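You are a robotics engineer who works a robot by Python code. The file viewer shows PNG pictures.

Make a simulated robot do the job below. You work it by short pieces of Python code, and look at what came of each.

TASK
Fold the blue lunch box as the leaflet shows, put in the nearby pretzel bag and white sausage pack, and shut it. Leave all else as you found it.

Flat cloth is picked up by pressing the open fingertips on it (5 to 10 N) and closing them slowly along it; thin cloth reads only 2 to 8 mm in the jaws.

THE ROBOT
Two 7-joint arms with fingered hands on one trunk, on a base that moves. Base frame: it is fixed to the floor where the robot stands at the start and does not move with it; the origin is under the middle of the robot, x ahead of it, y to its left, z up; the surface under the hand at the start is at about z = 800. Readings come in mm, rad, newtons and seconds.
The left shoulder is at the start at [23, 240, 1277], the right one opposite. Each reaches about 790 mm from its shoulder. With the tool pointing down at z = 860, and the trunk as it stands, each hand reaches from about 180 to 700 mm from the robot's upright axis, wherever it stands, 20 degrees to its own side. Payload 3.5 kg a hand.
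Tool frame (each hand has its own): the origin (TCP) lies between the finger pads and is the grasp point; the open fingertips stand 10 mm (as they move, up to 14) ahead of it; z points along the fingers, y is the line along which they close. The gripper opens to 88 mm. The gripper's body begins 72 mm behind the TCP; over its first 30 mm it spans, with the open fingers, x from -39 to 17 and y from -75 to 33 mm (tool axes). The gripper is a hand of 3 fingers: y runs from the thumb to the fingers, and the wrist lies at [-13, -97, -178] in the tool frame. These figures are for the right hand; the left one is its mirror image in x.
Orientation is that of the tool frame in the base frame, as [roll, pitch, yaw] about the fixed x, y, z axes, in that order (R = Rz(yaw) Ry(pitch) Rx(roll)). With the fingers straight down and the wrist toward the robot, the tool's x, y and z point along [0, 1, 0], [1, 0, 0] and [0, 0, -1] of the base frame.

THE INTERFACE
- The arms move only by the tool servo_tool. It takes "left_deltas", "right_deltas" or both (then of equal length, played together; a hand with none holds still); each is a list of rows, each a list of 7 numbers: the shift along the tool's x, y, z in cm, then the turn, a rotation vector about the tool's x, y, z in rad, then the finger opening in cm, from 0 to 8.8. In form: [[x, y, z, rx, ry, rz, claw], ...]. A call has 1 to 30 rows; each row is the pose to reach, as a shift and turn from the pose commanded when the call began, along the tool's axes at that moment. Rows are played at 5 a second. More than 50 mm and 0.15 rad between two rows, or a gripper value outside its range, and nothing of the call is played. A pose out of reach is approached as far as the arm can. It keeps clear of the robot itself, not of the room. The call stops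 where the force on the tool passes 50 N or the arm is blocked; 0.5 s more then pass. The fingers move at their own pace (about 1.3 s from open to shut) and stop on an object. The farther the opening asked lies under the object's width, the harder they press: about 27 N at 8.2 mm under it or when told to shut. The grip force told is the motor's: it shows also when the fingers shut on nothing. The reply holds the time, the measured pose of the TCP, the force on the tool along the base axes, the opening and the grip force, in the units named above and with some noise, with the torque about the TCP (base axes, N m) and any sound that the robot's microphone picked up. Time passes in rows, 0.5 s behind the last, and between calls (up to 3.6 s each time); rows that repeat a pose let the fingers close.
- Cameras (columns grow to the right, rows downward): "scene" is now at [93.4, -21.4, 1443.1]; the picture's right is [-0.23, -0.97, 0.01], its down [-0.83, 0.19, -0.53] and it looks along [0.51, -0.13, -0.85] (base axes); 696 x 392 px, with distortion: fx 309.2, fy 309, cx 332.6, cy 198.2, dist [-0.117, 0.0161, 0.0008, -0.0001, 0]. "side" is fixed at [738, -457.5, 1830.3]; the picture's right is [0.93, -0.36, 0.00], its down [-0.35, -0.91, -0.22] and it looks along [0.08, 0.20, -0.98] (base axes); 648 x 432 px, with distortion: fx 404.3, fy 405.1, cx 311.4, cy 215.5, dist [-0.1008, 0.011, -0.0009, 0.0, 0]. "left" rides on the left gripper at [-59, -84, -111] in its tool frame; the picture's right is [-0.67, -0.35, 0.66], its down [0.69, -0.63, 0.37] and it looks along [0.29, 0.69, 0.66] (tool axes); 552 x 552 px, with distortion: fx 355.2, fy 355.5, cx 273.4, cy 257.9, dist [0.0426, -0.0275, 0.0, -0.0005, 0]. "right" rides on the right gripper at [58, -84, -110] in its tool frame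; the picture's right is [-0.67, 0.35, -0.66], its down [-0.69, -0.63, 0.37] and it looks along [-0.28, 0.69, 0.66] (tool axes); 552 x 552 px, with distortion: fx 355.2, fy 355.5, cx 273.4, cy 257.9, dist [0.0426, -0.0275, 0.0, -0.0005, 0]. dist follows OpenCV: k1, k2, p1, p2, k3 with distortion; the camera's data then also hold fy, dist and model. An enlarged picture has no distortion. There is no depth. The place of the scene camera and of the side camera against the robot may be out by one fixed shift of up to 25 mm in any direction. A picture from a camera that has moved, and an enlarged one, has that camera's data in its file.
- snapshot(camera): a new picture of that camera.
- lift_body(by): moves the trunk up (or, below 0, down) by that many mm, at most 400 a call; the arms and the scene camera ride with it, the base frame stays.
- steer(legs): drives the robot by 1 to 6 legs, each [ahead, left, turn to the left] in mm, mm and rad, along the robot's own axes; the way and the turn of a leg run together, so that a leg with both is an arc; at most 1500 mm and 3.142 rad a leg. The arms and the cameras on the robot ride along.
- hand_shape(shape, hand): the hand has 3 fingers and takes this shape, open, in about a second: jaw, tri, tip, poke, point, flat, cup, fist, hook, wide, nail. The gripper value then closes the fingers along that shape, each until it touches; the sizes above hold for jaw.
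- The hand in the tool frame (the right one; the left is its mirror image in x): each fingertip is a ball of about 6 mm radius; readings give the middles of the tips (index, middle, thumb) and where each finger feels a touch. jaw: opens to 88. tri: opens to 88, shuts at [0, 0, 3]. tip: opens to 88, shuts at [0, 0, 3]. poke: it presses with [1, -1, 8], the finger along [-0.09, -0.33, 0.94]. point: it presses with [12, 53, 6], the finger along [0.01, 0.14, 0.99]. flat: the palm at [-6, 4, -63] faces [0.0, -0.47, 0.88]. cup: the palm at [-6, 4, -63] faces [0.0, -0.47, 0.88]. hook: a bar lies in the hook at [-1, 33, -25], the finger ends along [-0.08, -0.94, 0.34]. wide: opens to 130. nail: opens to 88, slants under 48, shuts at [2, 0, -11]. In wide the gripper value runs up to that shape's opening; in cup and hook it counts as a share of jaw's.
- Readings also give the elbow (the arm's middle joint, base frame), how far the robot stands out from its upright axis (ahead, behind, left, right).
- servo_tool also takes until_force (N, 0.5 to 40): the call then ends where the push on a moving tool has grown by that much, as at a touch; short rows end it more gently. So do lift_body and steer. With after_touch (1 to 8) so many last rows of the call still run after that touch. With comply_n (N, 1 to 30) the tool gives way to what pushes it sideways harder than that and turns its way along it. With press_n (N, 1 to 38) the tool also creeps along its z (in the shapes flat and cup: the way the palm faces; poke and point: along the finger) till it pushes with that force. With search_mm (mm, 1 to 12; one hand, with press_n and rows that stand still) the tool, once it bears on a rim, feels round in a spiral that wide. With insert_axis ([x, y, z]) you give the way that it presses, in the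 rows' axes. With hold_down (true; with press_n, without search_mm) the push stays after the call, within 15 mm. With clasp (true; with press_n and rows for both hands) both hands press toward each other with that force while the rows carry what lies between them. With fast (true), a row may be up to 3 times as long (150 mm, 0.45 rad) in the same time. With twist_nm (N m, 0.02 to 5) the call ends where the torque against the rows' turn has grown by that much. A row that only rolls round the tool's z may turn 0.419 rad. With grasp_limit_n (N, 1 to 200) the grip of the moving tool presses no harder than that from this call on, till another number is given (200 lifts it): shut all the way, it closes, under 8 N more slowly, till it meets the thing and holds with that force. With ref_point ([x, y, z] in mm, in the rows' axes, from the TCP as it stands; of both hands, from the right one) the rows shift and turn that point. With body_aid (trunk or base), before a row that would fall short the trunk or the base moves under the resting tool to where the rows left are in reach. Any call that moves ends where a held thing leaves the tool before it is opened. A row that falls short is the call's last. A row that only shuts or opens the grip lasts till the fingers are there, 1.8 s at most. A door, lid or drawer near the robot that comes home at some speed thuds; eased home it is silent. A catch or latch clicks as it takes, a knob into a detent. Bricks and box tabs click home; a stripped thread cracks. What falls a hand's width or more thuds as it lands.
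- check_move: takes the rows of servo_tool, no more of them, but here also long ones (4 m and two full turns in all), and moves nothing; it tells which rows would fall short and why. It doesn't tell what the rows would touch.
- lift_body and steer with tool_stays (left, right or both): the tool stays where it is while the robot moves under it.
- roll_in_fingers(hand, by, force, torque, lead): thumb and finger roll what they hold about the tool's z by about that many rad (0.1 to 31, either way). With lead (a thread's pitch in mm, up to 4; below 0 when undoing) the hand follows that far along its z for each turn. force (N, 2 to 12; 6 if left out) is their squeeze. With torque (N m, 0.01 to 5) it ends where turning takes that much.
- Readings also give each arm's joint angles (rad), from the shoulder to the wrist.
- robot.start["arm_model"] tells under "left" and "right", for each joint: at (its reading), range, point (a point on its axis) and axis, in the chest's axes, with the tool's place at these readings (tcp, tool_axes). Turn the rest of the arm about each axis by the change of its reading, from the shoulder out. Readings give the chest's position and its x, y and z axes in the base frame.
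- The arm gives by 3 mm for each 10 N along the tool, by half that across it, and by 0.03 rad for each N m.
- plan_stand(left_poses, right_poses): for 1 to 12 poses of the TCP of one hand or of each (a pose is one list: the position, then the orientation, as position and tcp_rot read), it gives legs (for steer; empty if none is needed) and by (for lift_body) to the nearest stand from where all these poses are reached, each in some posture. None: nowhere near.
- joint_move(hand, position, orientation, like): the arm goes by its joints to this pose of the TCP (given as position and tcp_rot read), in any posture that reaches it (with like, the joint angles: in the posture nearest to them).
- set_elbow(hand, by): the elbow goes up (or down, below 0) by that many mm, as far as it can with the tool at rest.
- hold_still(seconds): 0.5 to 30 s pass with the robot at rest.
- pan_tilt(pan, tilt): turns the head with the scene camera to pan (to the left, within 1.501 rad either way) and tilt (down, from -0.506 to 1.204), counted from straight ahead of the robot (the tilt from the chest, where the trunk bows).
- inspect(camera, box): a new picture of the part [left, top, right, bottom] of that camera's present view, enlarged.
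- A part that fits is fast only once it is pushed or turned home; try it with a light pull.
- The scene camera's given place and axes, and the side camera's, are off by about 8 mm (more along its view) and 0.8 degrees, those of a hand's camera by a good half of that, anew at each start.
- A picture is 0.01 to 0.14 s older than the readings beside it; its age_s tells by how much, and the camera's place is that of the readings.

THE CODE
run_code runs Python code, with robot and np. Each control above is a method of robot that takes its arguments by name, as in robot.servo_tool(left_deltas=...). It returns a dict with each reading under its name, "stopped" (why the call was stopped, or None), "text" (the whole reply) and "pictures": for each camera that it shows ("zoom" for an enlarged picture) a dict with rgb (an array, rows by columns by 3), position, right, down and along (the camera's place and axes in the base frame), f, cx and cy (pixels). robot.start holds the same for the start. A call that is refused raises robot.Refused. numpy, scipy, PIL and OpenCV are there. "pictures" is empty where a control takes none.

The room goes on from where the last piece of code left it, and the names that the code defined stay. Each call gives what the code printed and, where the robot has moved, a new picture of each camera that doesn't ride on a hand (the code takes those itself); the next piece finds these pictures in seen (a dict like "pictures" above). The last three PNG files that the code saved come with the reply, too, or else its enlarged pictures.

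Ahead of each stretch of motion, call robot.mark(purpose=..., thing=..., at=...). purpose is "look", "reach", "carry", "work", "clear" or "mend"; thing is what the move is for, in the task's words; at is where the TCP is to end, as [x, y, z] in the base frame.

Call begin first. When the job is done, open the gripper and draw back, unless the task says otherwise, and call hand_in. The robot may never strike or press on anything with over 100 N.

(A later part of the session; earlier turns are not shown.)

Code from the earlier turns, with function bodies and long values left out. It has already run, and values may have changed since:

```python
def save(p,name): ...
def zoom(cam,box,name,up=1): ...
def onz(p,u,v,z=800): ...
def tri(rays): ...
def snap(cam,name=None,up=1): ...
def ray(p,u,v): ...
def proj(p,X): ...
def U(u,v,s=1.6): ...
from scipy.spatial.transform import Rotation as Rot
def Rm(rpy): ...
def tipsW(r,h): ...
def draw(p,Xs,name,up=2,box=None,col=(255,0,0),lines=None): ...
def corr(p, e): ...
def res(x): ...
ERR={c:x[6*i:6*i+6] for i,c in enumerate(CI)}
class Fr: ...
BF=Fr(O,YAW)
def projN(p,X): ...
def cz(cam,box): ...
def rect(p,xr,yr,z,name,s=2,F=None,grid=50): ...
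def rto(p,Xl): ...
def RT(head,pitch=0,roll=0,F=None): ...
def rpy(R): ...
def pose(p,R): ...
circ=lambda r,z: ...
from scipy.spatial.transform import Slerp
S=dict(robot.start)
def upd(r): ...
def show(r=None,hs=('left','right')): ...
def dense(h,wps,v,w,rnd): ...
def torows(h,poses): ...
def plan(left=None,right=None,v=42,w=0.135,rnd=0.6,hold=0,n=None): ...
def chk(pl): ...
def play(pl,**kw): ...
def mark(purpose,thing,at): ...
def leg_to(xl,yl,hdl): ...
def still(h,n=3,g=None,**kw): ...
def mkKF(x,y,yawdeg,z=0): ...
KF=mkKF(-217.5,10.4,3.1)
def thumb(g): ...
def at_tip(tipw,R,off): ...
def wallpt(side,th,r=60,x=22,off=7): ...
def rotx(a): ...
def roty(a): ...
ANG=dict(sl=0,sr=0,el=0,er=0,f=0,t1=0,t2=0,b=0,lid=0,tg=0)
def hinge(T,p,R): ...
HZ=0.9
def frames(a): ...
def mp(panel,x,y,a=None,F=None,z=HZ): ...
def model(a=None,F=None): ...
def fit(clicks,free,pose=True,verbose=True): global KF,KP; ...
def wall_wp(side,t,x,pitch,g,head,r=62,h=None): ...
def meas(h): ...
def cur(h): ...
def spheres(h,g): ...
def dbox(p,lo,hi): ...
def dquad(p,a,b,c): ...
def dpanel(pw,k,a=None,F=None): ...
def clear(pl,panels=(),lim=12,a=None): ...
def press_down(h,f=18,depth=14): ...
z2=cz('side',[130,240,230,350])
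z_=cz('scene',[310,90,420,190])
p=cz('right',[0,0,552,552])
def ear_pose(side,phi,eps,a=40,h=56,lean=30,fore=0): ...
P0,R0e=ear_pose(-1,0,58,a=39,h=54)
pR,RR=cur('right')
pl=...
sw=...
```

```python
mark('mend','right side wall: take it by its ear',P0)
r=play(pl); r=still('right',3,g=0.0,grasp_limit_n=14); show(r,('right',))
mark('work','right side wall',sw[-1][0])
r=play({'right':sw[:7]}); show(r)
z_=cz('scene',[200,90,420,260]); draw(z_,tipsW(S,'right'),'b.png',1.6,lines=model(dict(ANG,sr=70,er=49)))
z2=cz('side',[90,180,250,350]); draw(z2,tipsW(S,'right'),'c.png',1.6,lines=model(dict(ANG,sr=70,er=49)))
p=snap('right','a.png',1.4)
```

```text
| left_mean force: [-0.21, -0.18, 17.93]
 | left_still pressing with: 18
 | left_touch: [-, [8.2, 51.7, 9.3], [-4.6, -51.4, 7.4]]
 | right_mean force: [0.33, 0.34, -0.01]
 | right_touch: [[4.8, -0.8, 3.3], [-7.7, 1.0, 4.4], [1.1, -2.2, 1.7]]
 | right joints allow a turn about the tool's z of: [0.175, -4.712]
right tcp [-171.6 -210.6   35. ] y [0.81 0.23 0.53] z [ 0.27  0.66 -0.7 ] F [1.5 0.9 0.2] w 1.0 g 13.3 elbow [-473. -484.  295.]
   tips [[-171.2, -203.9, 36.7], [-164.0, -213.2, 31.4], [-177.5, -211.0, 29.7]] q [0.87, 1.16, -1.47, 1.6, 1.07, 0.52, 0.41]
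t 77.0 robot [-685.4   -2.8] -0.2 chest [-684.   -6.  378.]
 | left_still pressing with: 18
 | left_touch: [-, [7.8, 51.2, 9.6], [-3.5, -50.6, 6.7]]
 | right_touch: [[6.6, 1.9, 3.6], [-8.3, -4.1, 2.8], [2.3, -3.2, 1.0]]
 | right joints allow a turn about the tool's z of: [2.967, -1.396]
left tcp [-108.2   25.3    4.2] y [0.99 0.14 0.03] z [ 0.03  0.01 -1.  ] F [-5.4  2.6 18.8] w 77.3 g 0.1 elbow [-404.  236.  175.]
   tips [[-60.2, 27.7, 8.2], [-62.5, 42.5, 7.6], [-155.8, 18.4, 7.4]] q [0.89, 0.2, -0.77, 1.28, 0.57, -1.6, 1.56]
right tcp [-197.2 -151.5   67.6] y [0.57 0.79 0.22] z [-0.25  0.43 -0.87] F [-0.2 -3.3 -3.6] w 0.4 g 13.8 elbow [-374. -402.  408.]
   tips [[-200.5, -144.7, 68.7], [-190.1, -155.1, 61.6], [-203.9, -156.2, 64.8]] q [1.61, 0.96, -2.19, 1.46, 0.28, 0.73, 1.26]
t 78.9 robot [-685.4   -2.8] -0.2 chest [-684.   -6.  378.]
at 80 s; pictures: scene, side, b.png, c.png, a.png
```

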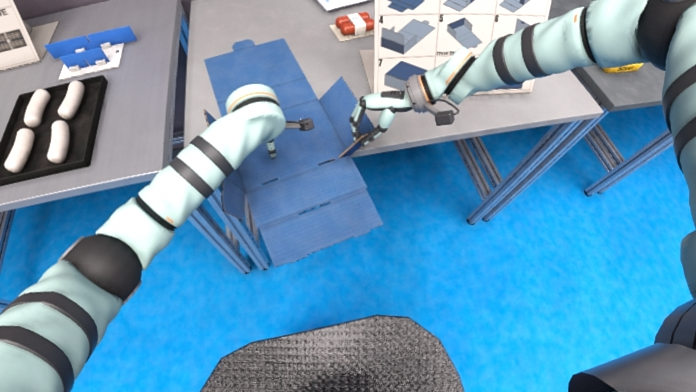

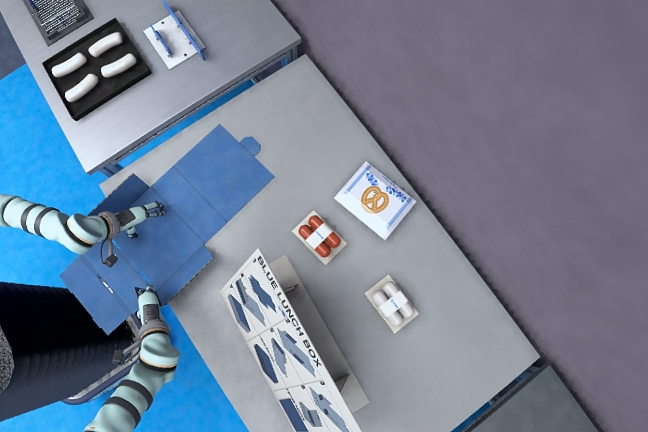

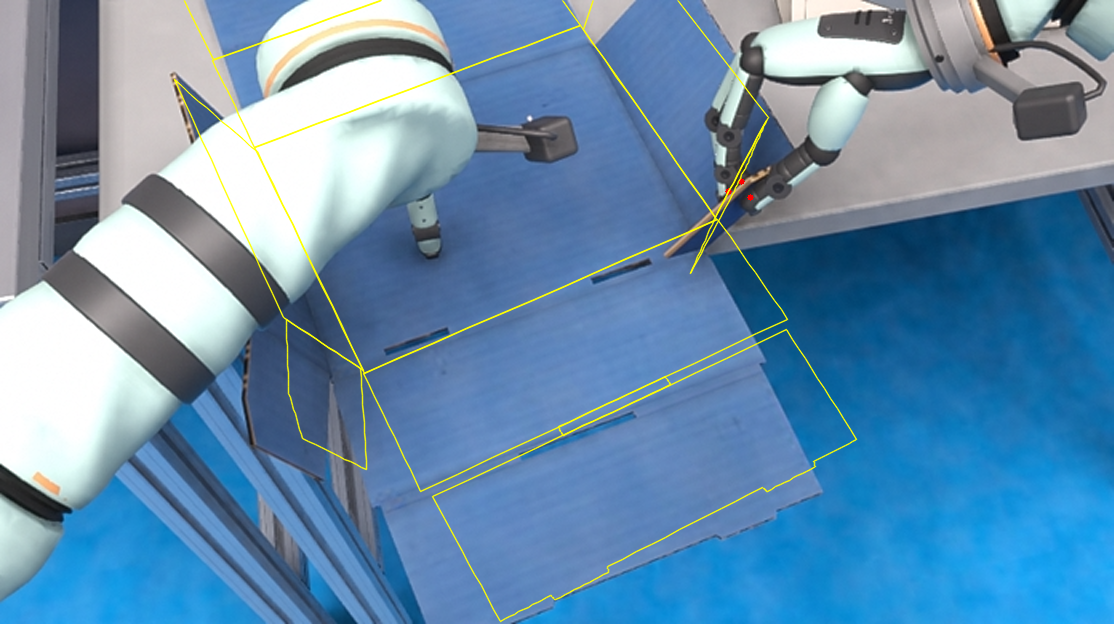

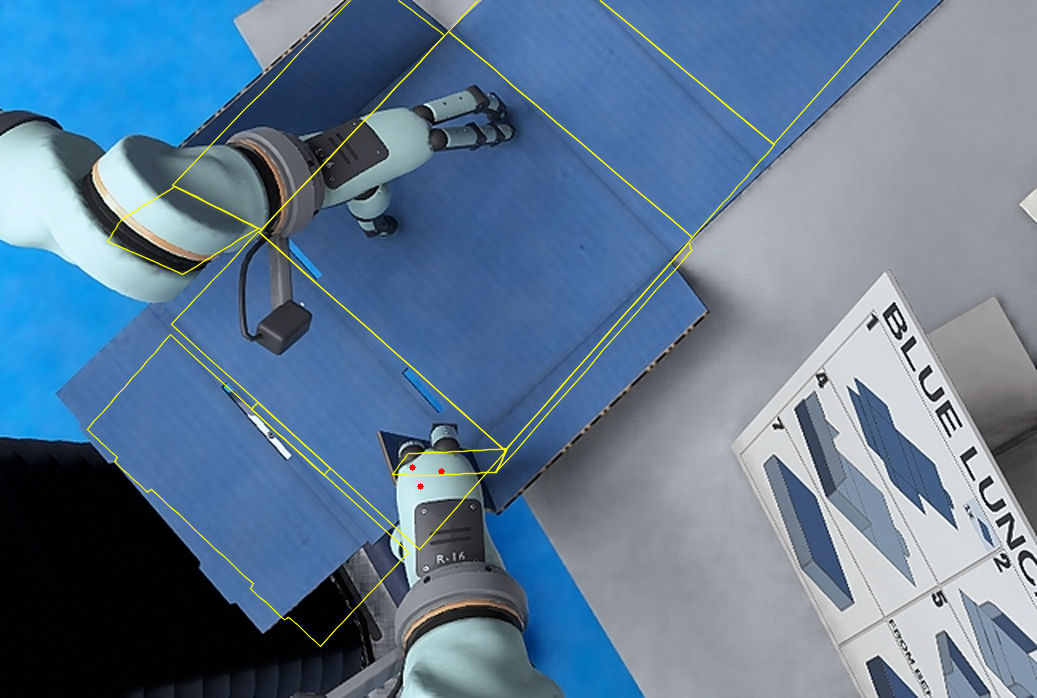

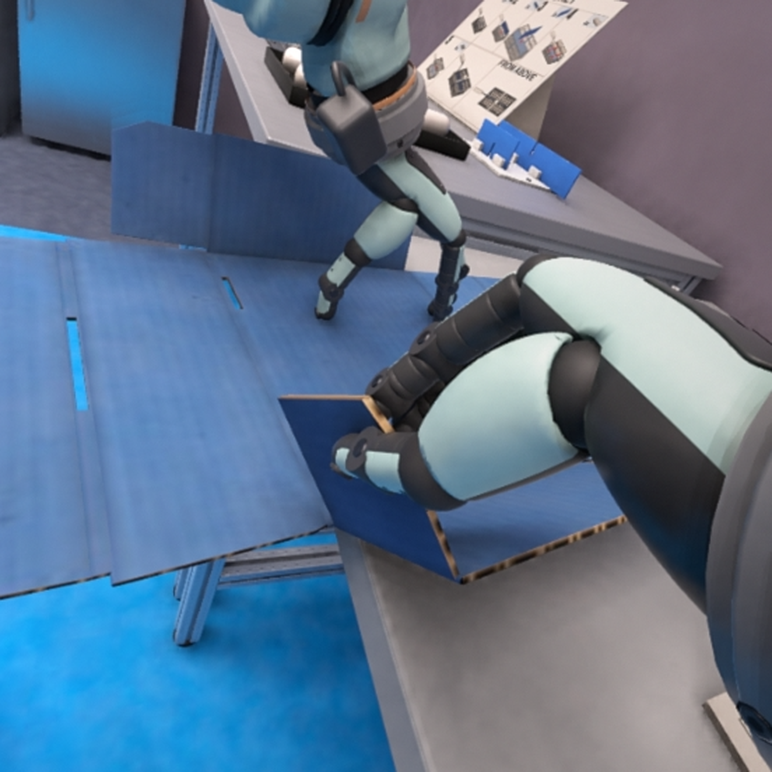

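```python
ANG['sr']=45; ANG['er']=65; pc=corr(p,ERR['right'])
fit([(z_,1.6,[('sl',173,189.5,173,73),('el',-58,177.3,254,449),('base',5,79.8,385,351),('base',5,-79.8,650,262),('t2',-162,-105.6,821,492),('er',-58,-115,666,256),('f',-80.3,-112.7,765,363),('f',-80.3,112.7,373,506)]),
(z2,1.6,[('sr',173,-189.5,709,312),('sr',0.5,-189.5,494,513),('t2',-162,105.6,56,394),('t2',-162,-105.6,262,633),('er',-58,-115,378,432)]),
(pc,1.4,[('er',-58,-115,279,397),('er',-58,-177.3,368,397),('sr',0.5,-189.5,462,582),('f',-80.3,-112.7,112,585)])],['er','sr'])
def inpanel(k,X):
    Rr,t=frames(ANG)[k]; return (KF.l(X)-t)@Rr
print(inpanel('er',tipsW(S,'right')),KF.l(tipsW(S,'right')),KF.l(tipsW(S,'left')))
draw(pc,tipsW(S,'right'),'a.png',1.4,lines=model()); print(S['right_wrist_torque'],S['left_wrist_torque'])
```

```text
pose [-209.6  -29.4   10.4] {'sl': 71.1, 'sr': 42.6, 'el': -21.0, 'er': 70.0, 'f': -0.4, 't1': 0.0, 't2': 0.0, 'b': 0.0, 'lid': 0.0, 'tg': 0.0} 
res [-2.1  0.6 -0.4 -2.   0.8  0.4  0.3 -0.7  0.5 -1.1  0.  -2.1  0.3 -1.7  0.7 -0.1 -1.1  0.5  1.6  2.1  0.6 -0.2  1.6 -0.6  1.1  0.3 -1.9 -2.  -2.6 -1.1 -3.6
 -0.2 -5.8 -1.7]
[[ -48.641 -160.227    5.624]
 [ -33.208 -164.305    8.917]
 [ -40.948 -165.402   -2.91 ]] [[ -11.862 -115.105   68.727]
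 [  -3.491 -127.167   61.649]
 [ -17.251 -125.785   64.768]] [[157.276  29.128   8.223]
 [157.716  44.125   7.577]
 [ 61.614  37.285   7.401]]
[0.0, -0.06, -0.15] [0.24, -0.33, 0.03]
at 80 s; pictures: a.png
```

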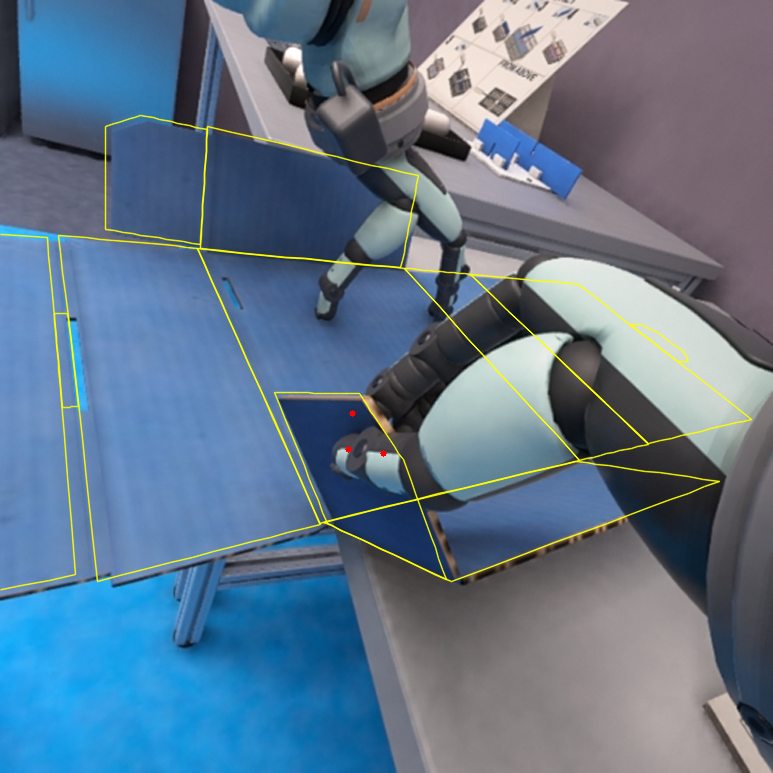

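```python
r=upd(robot.servo_tool(left_deltas=[[0,0,0,-0.025,0,0,8.8],[0,0,0,-0.05,0,0,8.8]]+[[0,0,0,-0.07,0,0,8.8]]*3,press_n=26,hold_down=True)); show(r,('left',)); print(S['left_wrist_torque'])
pm,RR=meas('right'); mat=inpanel('er',pm); print(mat)
def onear(phi,eps,k='er',m=None):
    A_=dict(ANG); A_['sr' if k=='er' else 'sl']=phi; A_[k]=eps; Rr,t=frames(A_)[k]; return KF.w(Rr@(mat if m is None else m)+t)
off=cur('right')[0]-pm
pl=plan(right=[(onear(phi,np.interp(phi,[42,90],[70,66]))+off,RR,0.0) for phi in (52,62,72,82,91)],v=10,rnd=0.3,hold=1)
r=play(pl); show(r)
z_=cz('scene',[200,90,420,260]); draw(z_,tipsW(S,'right'),'b.png',1.6,lines=model(dict(ANG,sr=90,er=66)))
z2=cz('side',[90,180,250,350]); draw(z2,tipsW(S,'right'),'c.png',1.6,lines=model(dict(ANG,sr=90,er=66)))
```

```text
| left_mean force: [3.3, 1.08, 28.46]
 | left_still pressing with: 26
 | left_touch: [-, -, [-3.4, -52.1, 5.9]]
 | right_mean force: [-0.69, -2.45, 2.53]
 | right_touch: [[3.4, 1.8, 4.8], [-5.5, -1.3, 6.2], [-2.1, -5.2, 1.5]]
 | left joints allow a turn about the tool's z of: [1.92, -1.047]
left tcp [-108.3   22.9    1.8] y [0.99 0.14 0.05] z [ 0.05 -0.   -1.  ] F [ 4.   0.1 27.4] w 76.6 g 0.1 elbow [-405.  240.  175.]
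   tips [[-58.8, 24.7, 9.2], [-61.1, 38.4, 8.0], [-154.7, 16.6, 7.8]] q [0.88, 0.21, -0.78, 1.29, 0.55, -1.58, 1.56]
t 83.6 robot [-685.4   -2.8] -0.2 chest [-684.   -6.  378.]
[-0.59, 1.24, 0.02]
[ -43.027 -165.575    7.736]
 | left_still pressing with: 26
 | left_touch: [-, -, [-3.6, -51.1, 6.0]]
 | right_touch: [[7.6, 2.6, 4.0], [-7.0, -2.9, 0.5], [-2.2, -3.4, 2.9]]
 | right joints allow a turn about the tool's z of: [2.967, -1.571]
left tcp [-108.6   23.1    2. ] y [0.99 0.14 0.05] z [ 0.05 -0.   -1.  ] F [ 2.9  0.7 26.3] w 76.7 g 0.0 elbow [-408.  239.  176.]
   tips [[-59.3, 25.0, 9.1], [-60.4, 39.0, 8.9], [-154.7, 15.7, 7.8]] q [0.88, 0.21, -0.78, 1.3, 0.55, -1.58, 1.56]
right tcp [-207.6  -99.2   52.6] y [0.57 0.79 0.22] z [-0.25  0.42 -0.87] F [-0.9 -5.2  0.8] w 1.0 g 14.2 elbow [-358. -386.  393.]
   tips [[-210.6, -91.0, 54.2], [-200.6, -102.4, 47.6], [-211.8, -106.6, 48.7]] q [1.57, 0.88, -2.12, 1.52, 0.38, 0.55, 1.28]
t 85.4 robot [-685.4   -2.8] -0.2 chest [-684.   -6.  378.]
at 86 s; pictures: scene, side, b.png, c.png
```

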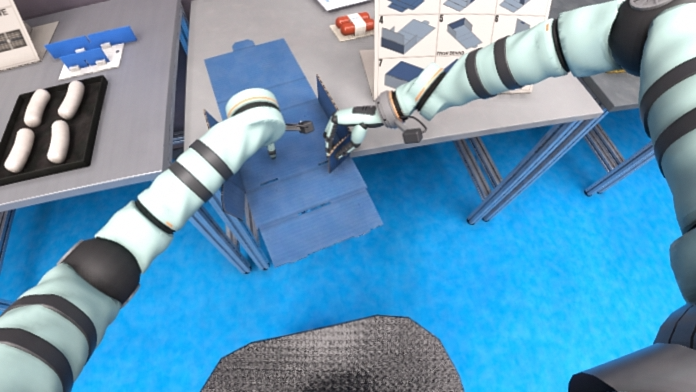

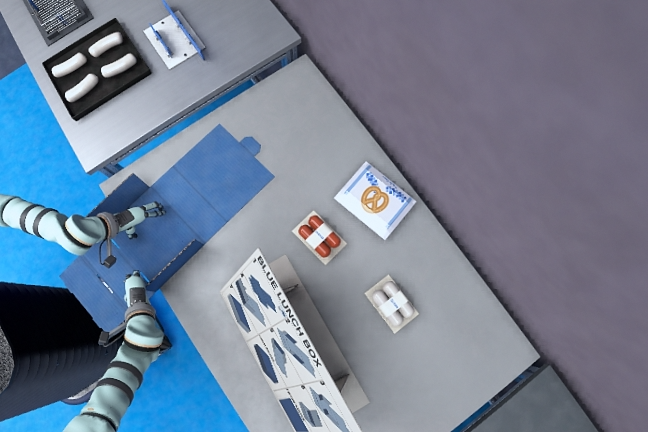

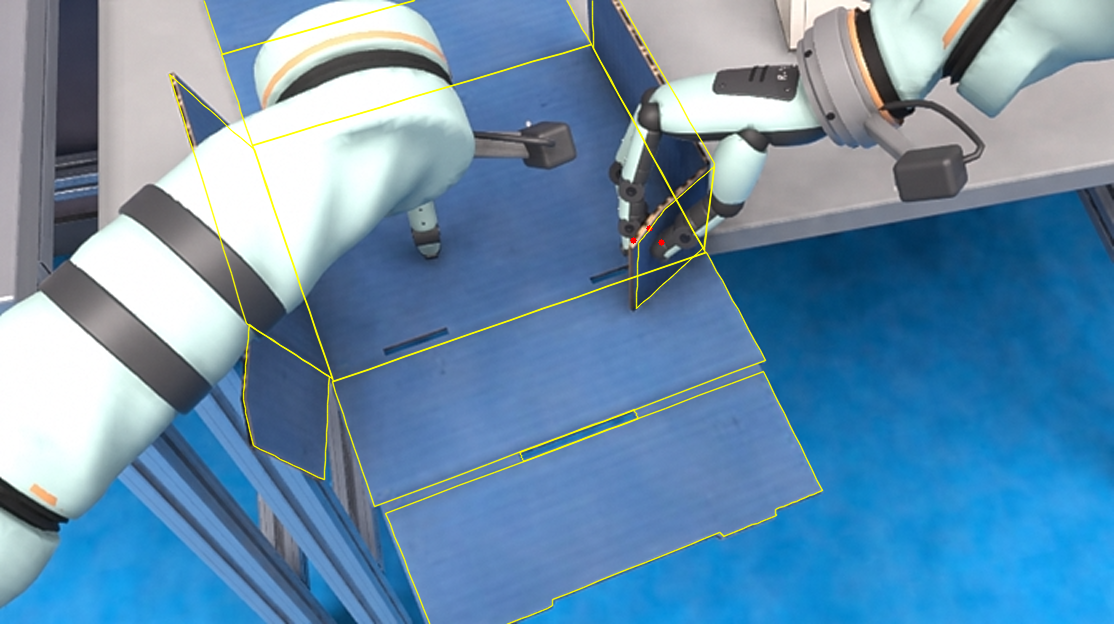

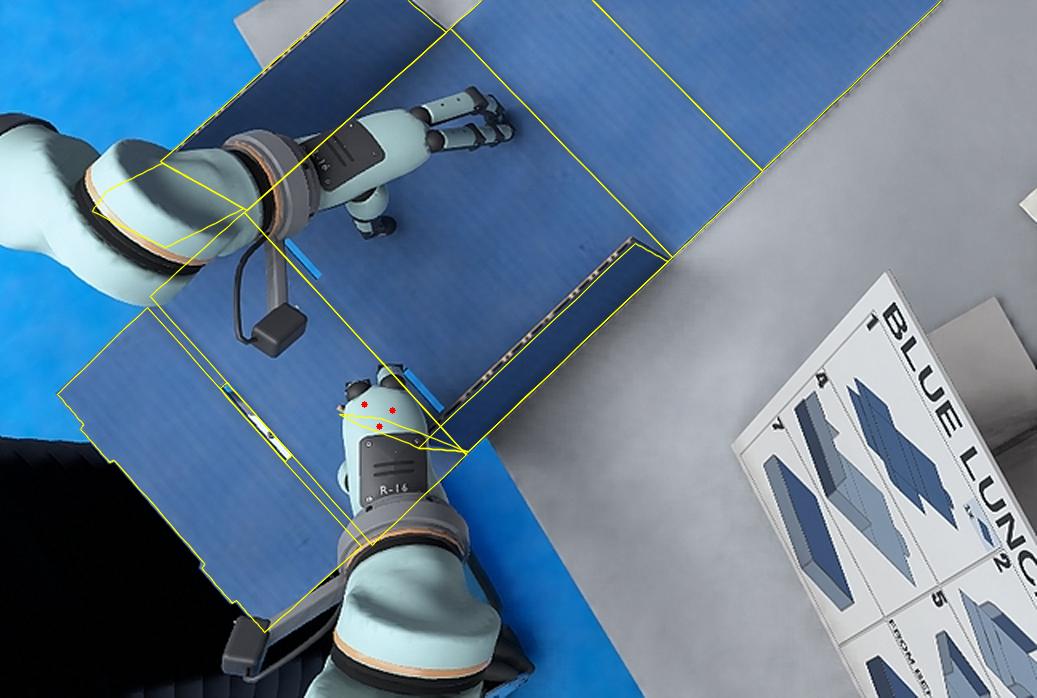

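```python
r=upd(robot.servo_tool(left_deltas=[[0,0,0,0.018,0,0,8.8],[0,0,0,0.032,0,0,8.8],[0,0,0,0.032,0,0,8.8]],press_n=26,hold_down=True)); show(r,('left',)); print(S['left_wrist_torque'])
R1=RT(62,36,F=KF); sl_=Slerp([0,1],Rot.from_matrix([meas('right')[1],R1]))
wps=[(onear(phi,eps),sl_(k).as_matrix(),0.0) for phi,eps,k in((80,62,.15),(68,52,.4),(58,35,.7),(54,12,1))]
pl=plan(right=wps,v=12,rnd=0.3); clear(pl); print(chk(pl))
mark('work','right side wall',wps[-1][0])
r=play(pl); show(r,('right',))
ANG['sr']=52; ANG['er']=35
pR,RR=meas('right')
wps=[(pR+RR@[0,6,-3],RR,2.2),wall_wp(-1,41,-15,52,4.0,62,r=62),wall_wp(-1,40,30,58,4.0,62,r=62),wall_wp(-1,42,62,58,4.0,62,r=62)]
pl=plan(right=wps,v=25,rnd=0.3); clear(pl,('sr','er')); print(chk(pl))
z_=cz('scene',[200,90,420,260]); draw(z_,tipsW(S,'right'),'b.png',1.6,lines=model(dict(ANG,sr=54,er=12)))
```

```text
| left_still pressing with: 26
 | left_touch: [-, [10.1, 51.7, 8.7], [-2.0, -51.3, 6.6]]
 | right_touch: [[4.4, 2.7, 3.4], [-7.1, -2.0, 1.6], [-1.6, -2.8, 2.4]]
 | left joints allow a turn about the tool's z of: [1.92, -1.047]
left tcp [-108.8   24.     3.1] y [0.99 0.13 0.03] z [ 0.03 -0.   -1.  ] F [ 0.8  0.7 23.3] w 76.7 g 0.1 elbow [-405.  237.  177.]
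   tips [[-59.8, 25.7, 8.6], [-60.6, 40.2, 9.0], [-155.3, 16.8, 8.7]] q [0.88, 0.21, -0.77, 1.29, 0.57, -1.58, 1.55]
t 88.9 robot [-685.4   -2.8] -0.2 chest [-684.   -6.  378.]
[-0.34, 0.87, -0.07]
right 8 rows; near: {}
every row is in reach
right fingertips at the last pose, as now bent (base frame): [[344.0, -297.0, 854.0], [356.0, -302.0, 852.0], [347.0, -308.0, 847.0]]
 | left_still pressing with: 26
 | left_touch: [-, [8.4, 52.9, 9.9], [-2.0, -52.6, 5.6]]
 | right_touch: [[4.9, -0.4, 2.0], [-9.9, 0.7, 4.1], [-2.6, -2.4, 2.4]]
 | right joints allow a turn about the tool's z of: [0.524, -4.014]
right tcp [-224.4 -168.9   54.8] y [0.24 0.77 0.59] z [ 0.18  0.56 -0.81] F [ 4.   2.2 -2.4] w 0.0 g 13.7 elbow [-434. -473.  335.]
   tips [[-226.5, -163.8, 54.7], [-213.6, -165.2, 53.1], [-222.3, -173.6, 47.9]] q [1.14, 1.17, -1.72, 1.63, 0.31, 0.7, 0.47]
t 91.0 robot [-685.4   -2.8] -0.2 chest [-683.   -6.  377.]
right 8 rows; near: {'idx-er': (-7.7, 0), 'mid-er': (-4.7, 0), 'thumb-er': (9.8, 0), 'pip-er': (7.3, 0), 'thumb-sr': (9.7, 7)}
every row is in reach
right fingertips at the last pose, as now bent (base frame): [[447.0, -272.0, 860.0], [461.0, -270.0, 860.0], [454.0, -278.0, 851.0]]
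at 91 s; pictures: scene, side, b.png
```

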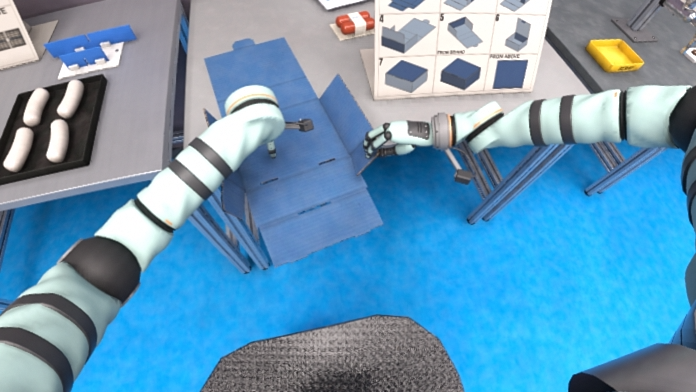

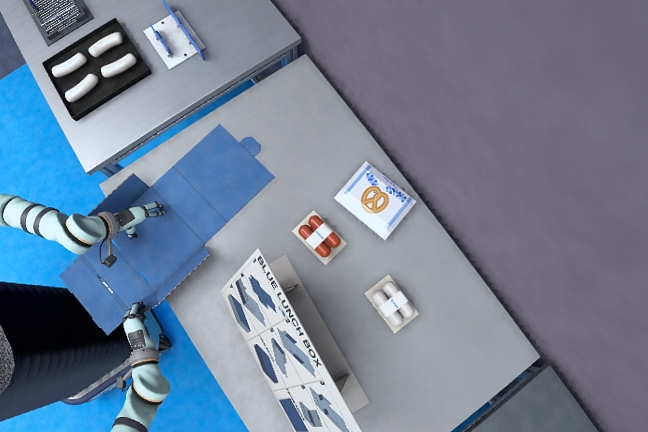

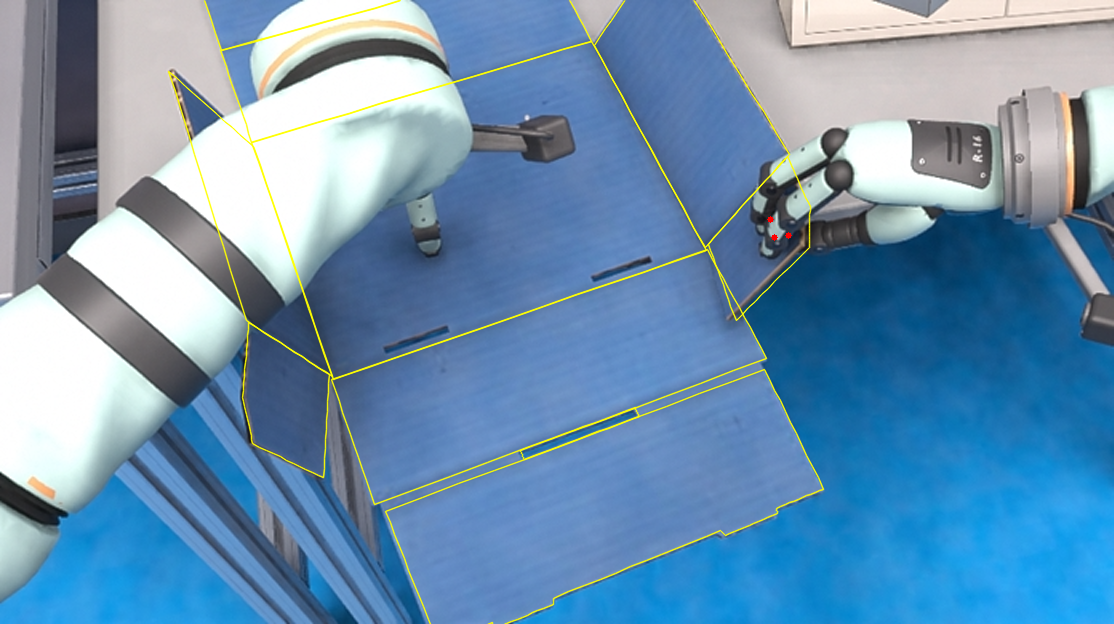

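```python
pl['right']=[(pR,RR,1.2)]+pl['right']
r=play(pl); show(r,('right',))
z_=cz('scene',[200,60,420,230]); draw(z_,tipsW(S,'right'),'b.png',1.6,lines=model(dict(ANG,sr=50,er=35)))
z2=cz('side',[90,180,250,350]); draw(z2,tipsW(S,'right'),'c.png',1.6,lines=model(dict(ANG,sr=50,er=35)))
```

```text
| left_still pressing with: 26
 | left_touch: [-, [8.7, 52.6, 10.1], [-1.9, -53.5, 6.8]]
 | right joints allow a turn about the tool's z of: [1.222, -0.175]
right tcp [-118.  -163.5   56.9] y [0.17 0.51 0.84] z [ 0.25  0.81 -0.53] F [-1.1 -0.3  0.8] w 40.7 g 0.0 elbow [-392. -379.  250.]
   tips [[-118.1, -146.4, 77.0], [-104.4, -151.0, 76.8], [-122.1, -175.5, 33.3]] q [1.05, 0.72, -1.58, 0.74, 0.11, 1.47, 0.38]
t 95.5 robot [-685.4   -2.8] -0.2 chest [-683.   -6.  377.]
at 96 s; pictures: scene, side, b.png, c.png
```

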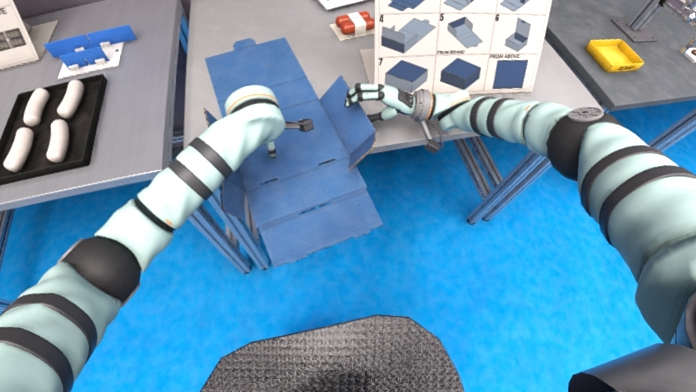

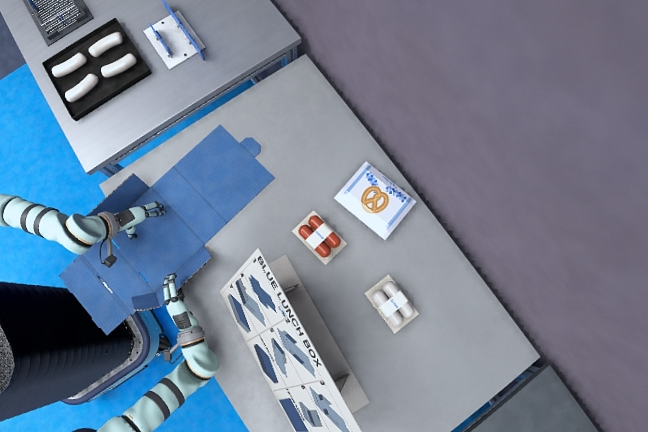

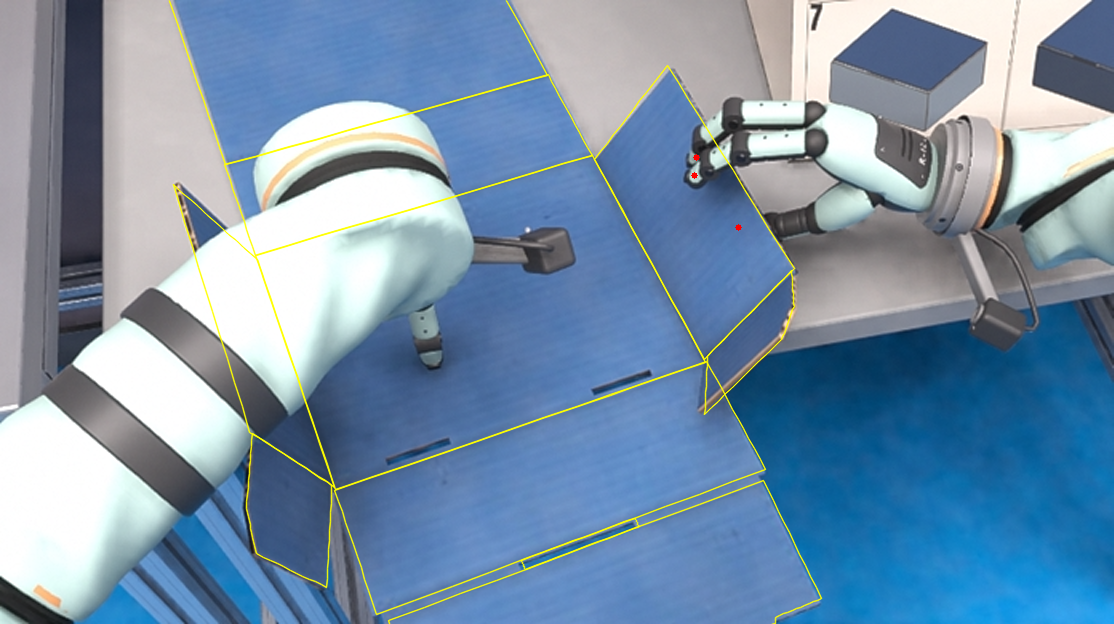

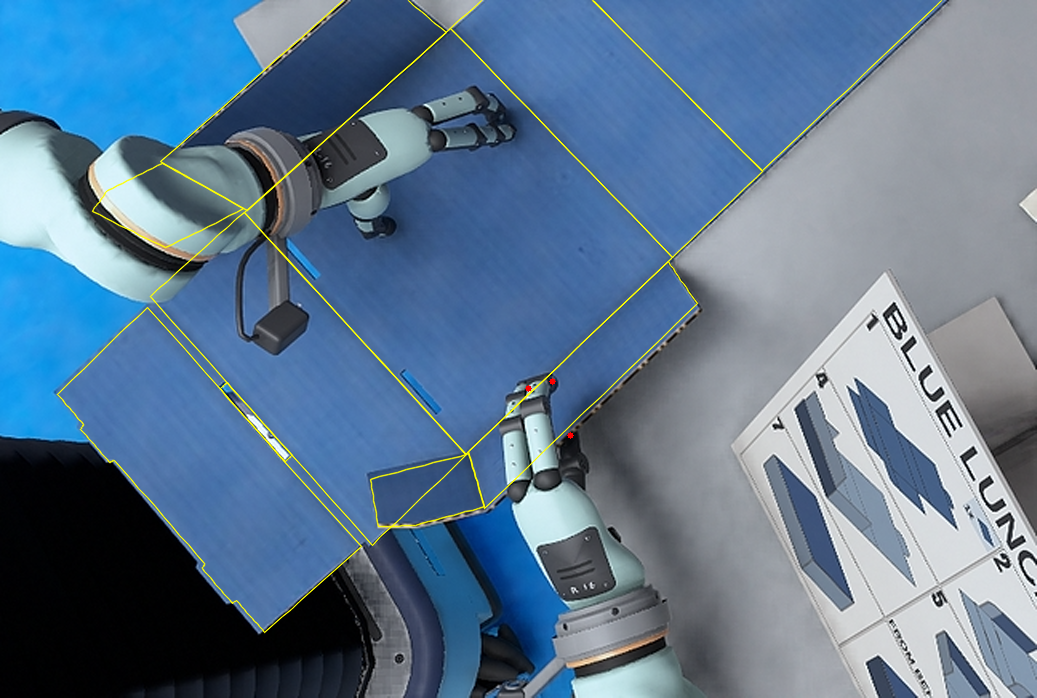

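```python
wps=[wall_wp(-1,t,62,60,4.0,62,r=64) for t in list(range(52,128,10))+[128]]
mark('work','right side wall',wps[-1][0])
pl=plan(right=wps,v=12,rnd=0.3,hold=1); clear(pl)
r=play(pl,until_force=9); show(r); print(KF.l(tipsW(S,'right')))
z_=cz('scene',[200,60,420,260]); draw(z_,tipsW(S,'right'),'a.png',1.6,lines=model(dict(ANG,sr=128,er=30)))
pl=plan(right=[wall_wp(-1,t,62,60,4.0,62,r=64) for t in(112,98,84,70,60)],v=17,rnd=0.3)
r=play(pl); show(r,('right',))
z_=cz('scene',[200,60,420,260]); draw(z_,tipsW(S,'right'),'b.png',1.6,lines=model(dict(ANG,sr=72,er=30)))
z2=cz('side',[90,180,250,350]); draw(z2,tipsW(S,'right'),'c.png',1.6,lines=model(dict(ANG,sr=72,er=30)))
```

```text
right 11 rows; near: {}
STOPPED: stopped in row 11 (right hand): the force on the tool changed by as much as was asked; the commanded pose now lies on the row's line, as far along as the tool got
 | left_still pressing with: 26
 | left_touch: [-, [9.0, 52.4, 8.4], [-2.5, -54.1, 5.4]]
 | right_touch: [-, -, [3.3, -28.6, 10.4]]
 | right joints allow a turn about the tool's z of: [0.873, -3.491]
 | stopped in row 11 (right hand): the force on the tool changed by as much as was asked; the commanded pose now lies on the row's line, as far along as the tool got
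left tcp [-108.6   23.7    2.8] y [0.99 0.14 0.04] z [ 0.04  0.   -1.  ] F [ 1.   2.2 24.6] w 77.3 g 0.1 elbow [-406.  239.  178.]
   tips [[-59.6, 26.0, 8.9], [-60.5, 40.5, 9.4], [-156.2, 16.9, 8.9]] q [0.88, 0.21, -0.77, 1.29, 0.56, -1.59, 1.55]
right tcp [-128.7  -85.8   82.3] y [0.15 0.48 0.86] z [ 0.26  0.82 -0.5 ] F [ 1.4 -4.3  2. ] w 39.1 g 0.1 elbow [-391. -382.  257.]
   tips [[-129.3, -70.6, 103.5], [-115.5, -75.3, 103.5], [-131.8, -97.2, 58.8]] q [1.07, 0.74, -1.52, 1.04, 0.27, 1.17, 0.35]
t 101.1 robot [-685.4   -2.8] -0.2 chest [-685.   -6.  378.]
[[ 71.629 -55.081 103.497]
 [ 84.308 -62.122 103.512]
 [ 64.307 -80.748  58.788]]
 | left_still pressing with: 26
 | left_touch: [-, [8.4, 51.8, 10.0], [-3.2, -53.2, 5.4]]
 | right joints allow a turn about the tool's z of: [1.047, -0.349]
right tcp [-118.1 -154.6   75.7] y [0.15 0.48 0.87] z [ 0.26  0.83 -0.5 ] F [-0.2  0.6  0.9] w 40.9 g 0.1 elbow [-392. -383.  256.]
   tips [[-118.5, -138.3, 96.4], [-104.8, -142.9, 96.3], [-122.1, -165.7, 51.1]] q [1.06, 0.75, -1.54, 0.82, 0.14, 1.43, 0.38]
t 103.5 robot [-685.4   -2.8] -0.2 chest [-684.   -5.  380.]
at 104 s; pictures: scene, side, a.png, b.png, c.png
```

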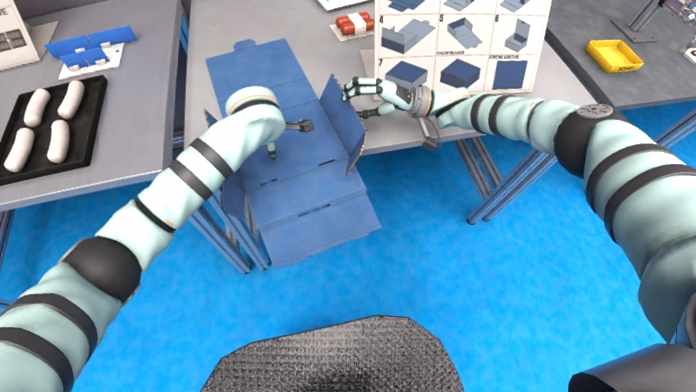

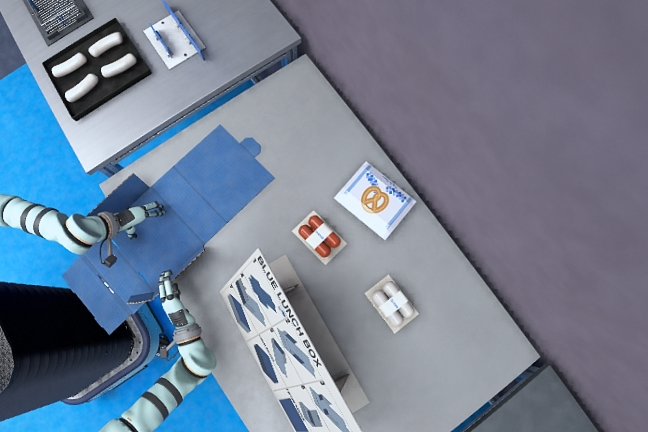

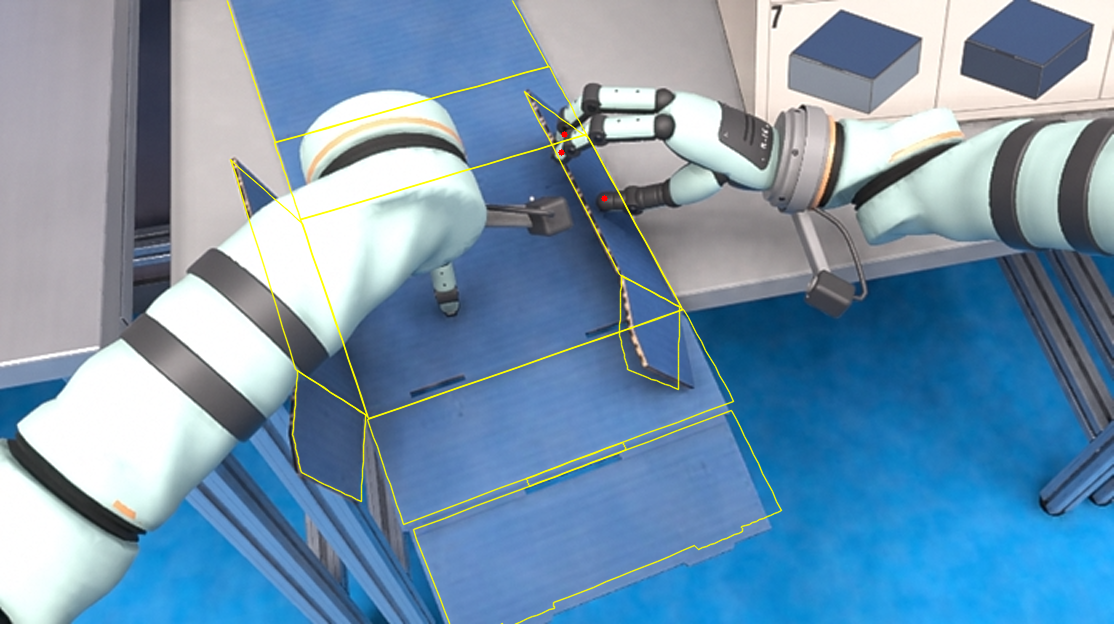

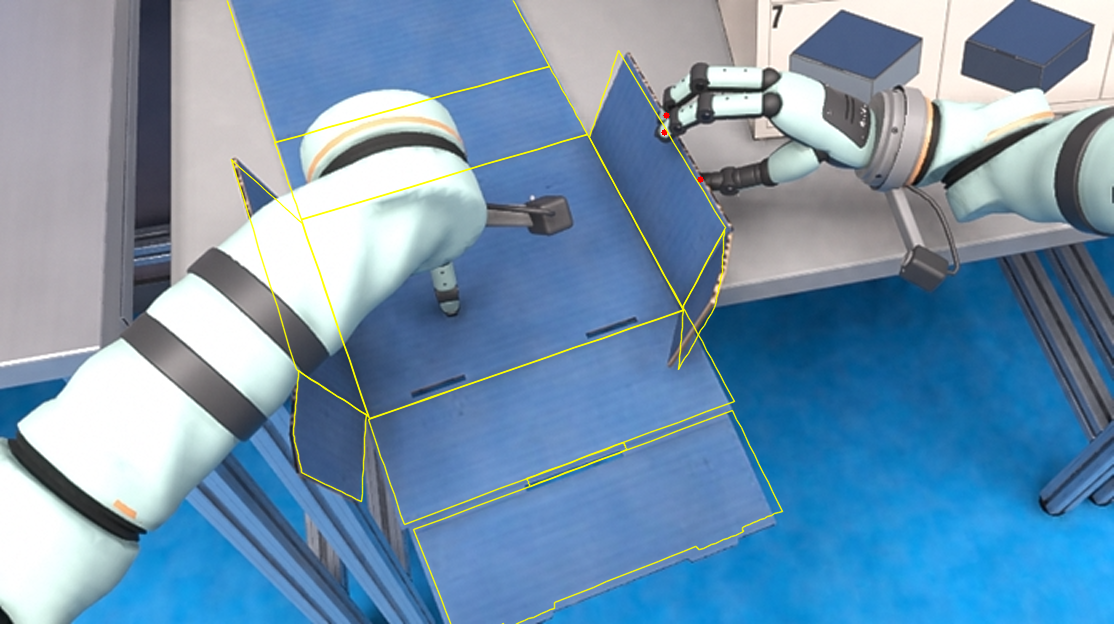

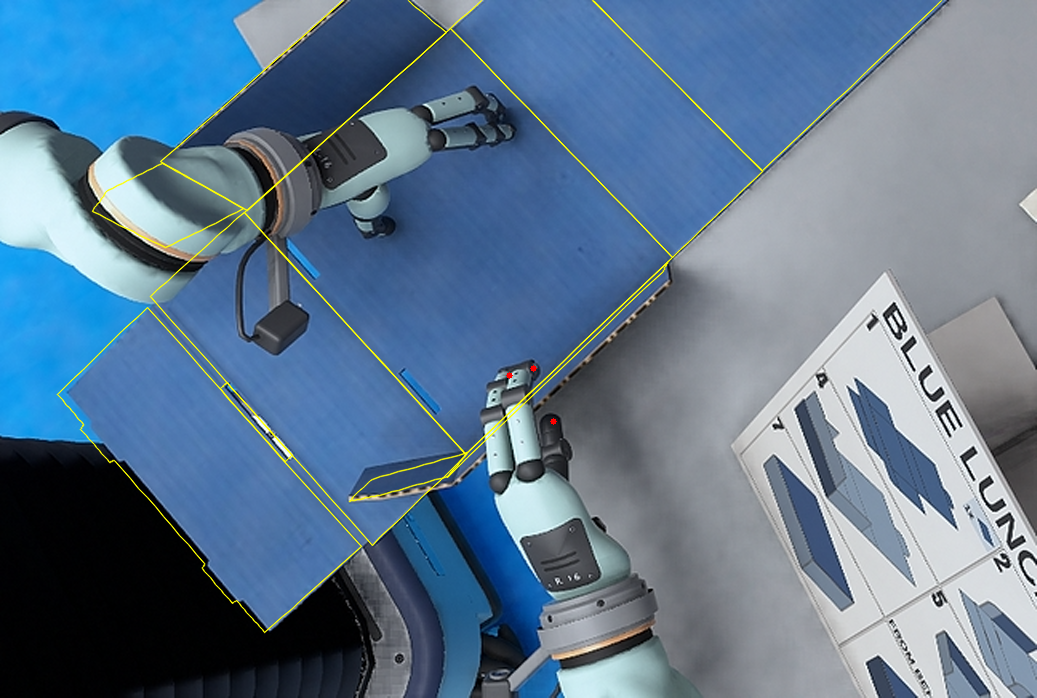

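```python
ANG['sr']=68; ANG['er']=35; ANG['f']=-4
fit([(z_,1.6,[('sl',173,189.5,234,158),('sr',173,-189.5,627,53),('er',-58,-115,670,365),('t2',-162,-105.6,775,522),('base',5,79.8,412,393),('base',5,-79.8,635,319),('el',-58,177.3,303,473)]),
(z2,1.6,[('sr',173,-189.5,671,281),('sr',173,-112,668,262),('er',-58,-115,364,468),('er',-58,-177.3,350,499),('t2',-162,105.6,65,393),('t2',-162,-105.6,267,630)])],['sr','er','f'])
n1=cz('scene',[120,0,230,200]); n2=cz('side',[60,20,330,200])
E=lambda y,z:[BF.w((-173,y,z)),BF.w((520,y,z))]
draw(n1,[],'a.png',2,lines=[E(223,52),E(223,22),E(203,0)]); draw(n2,[],'b.png',2,lines=[E(223,52),E(223,22),E(203,0)])
p=cz('right',[0,0,552,552]); draw(p,[],'c.png',1.8,lines=[E(223,52),E(223,22),E(203,0)])
```

```text
pose [-210.5  -28.5    9.9] {'sl': 71.1, 'sr': 66.6, 'el': -21.0, 'er': 36.8, 'f': -4.0, 't1': 0.0, 't2': 0.0, 'b': 0.0, 'lid': 0.0, 'tg': 0.0} 
res [-1.9  0.4  1.2 -0.3 -0.2 -0.4  1.  -1.5  0.4  0.8  0.9 -0.  -2.6 -0.3 -1.   0.6 -1.3  0.9  1.2  1.  -0.3 -0.7 -0.1 -1.1  1.  -0.3]
at 108 s; pictures: a.png, b.png, c.png
```

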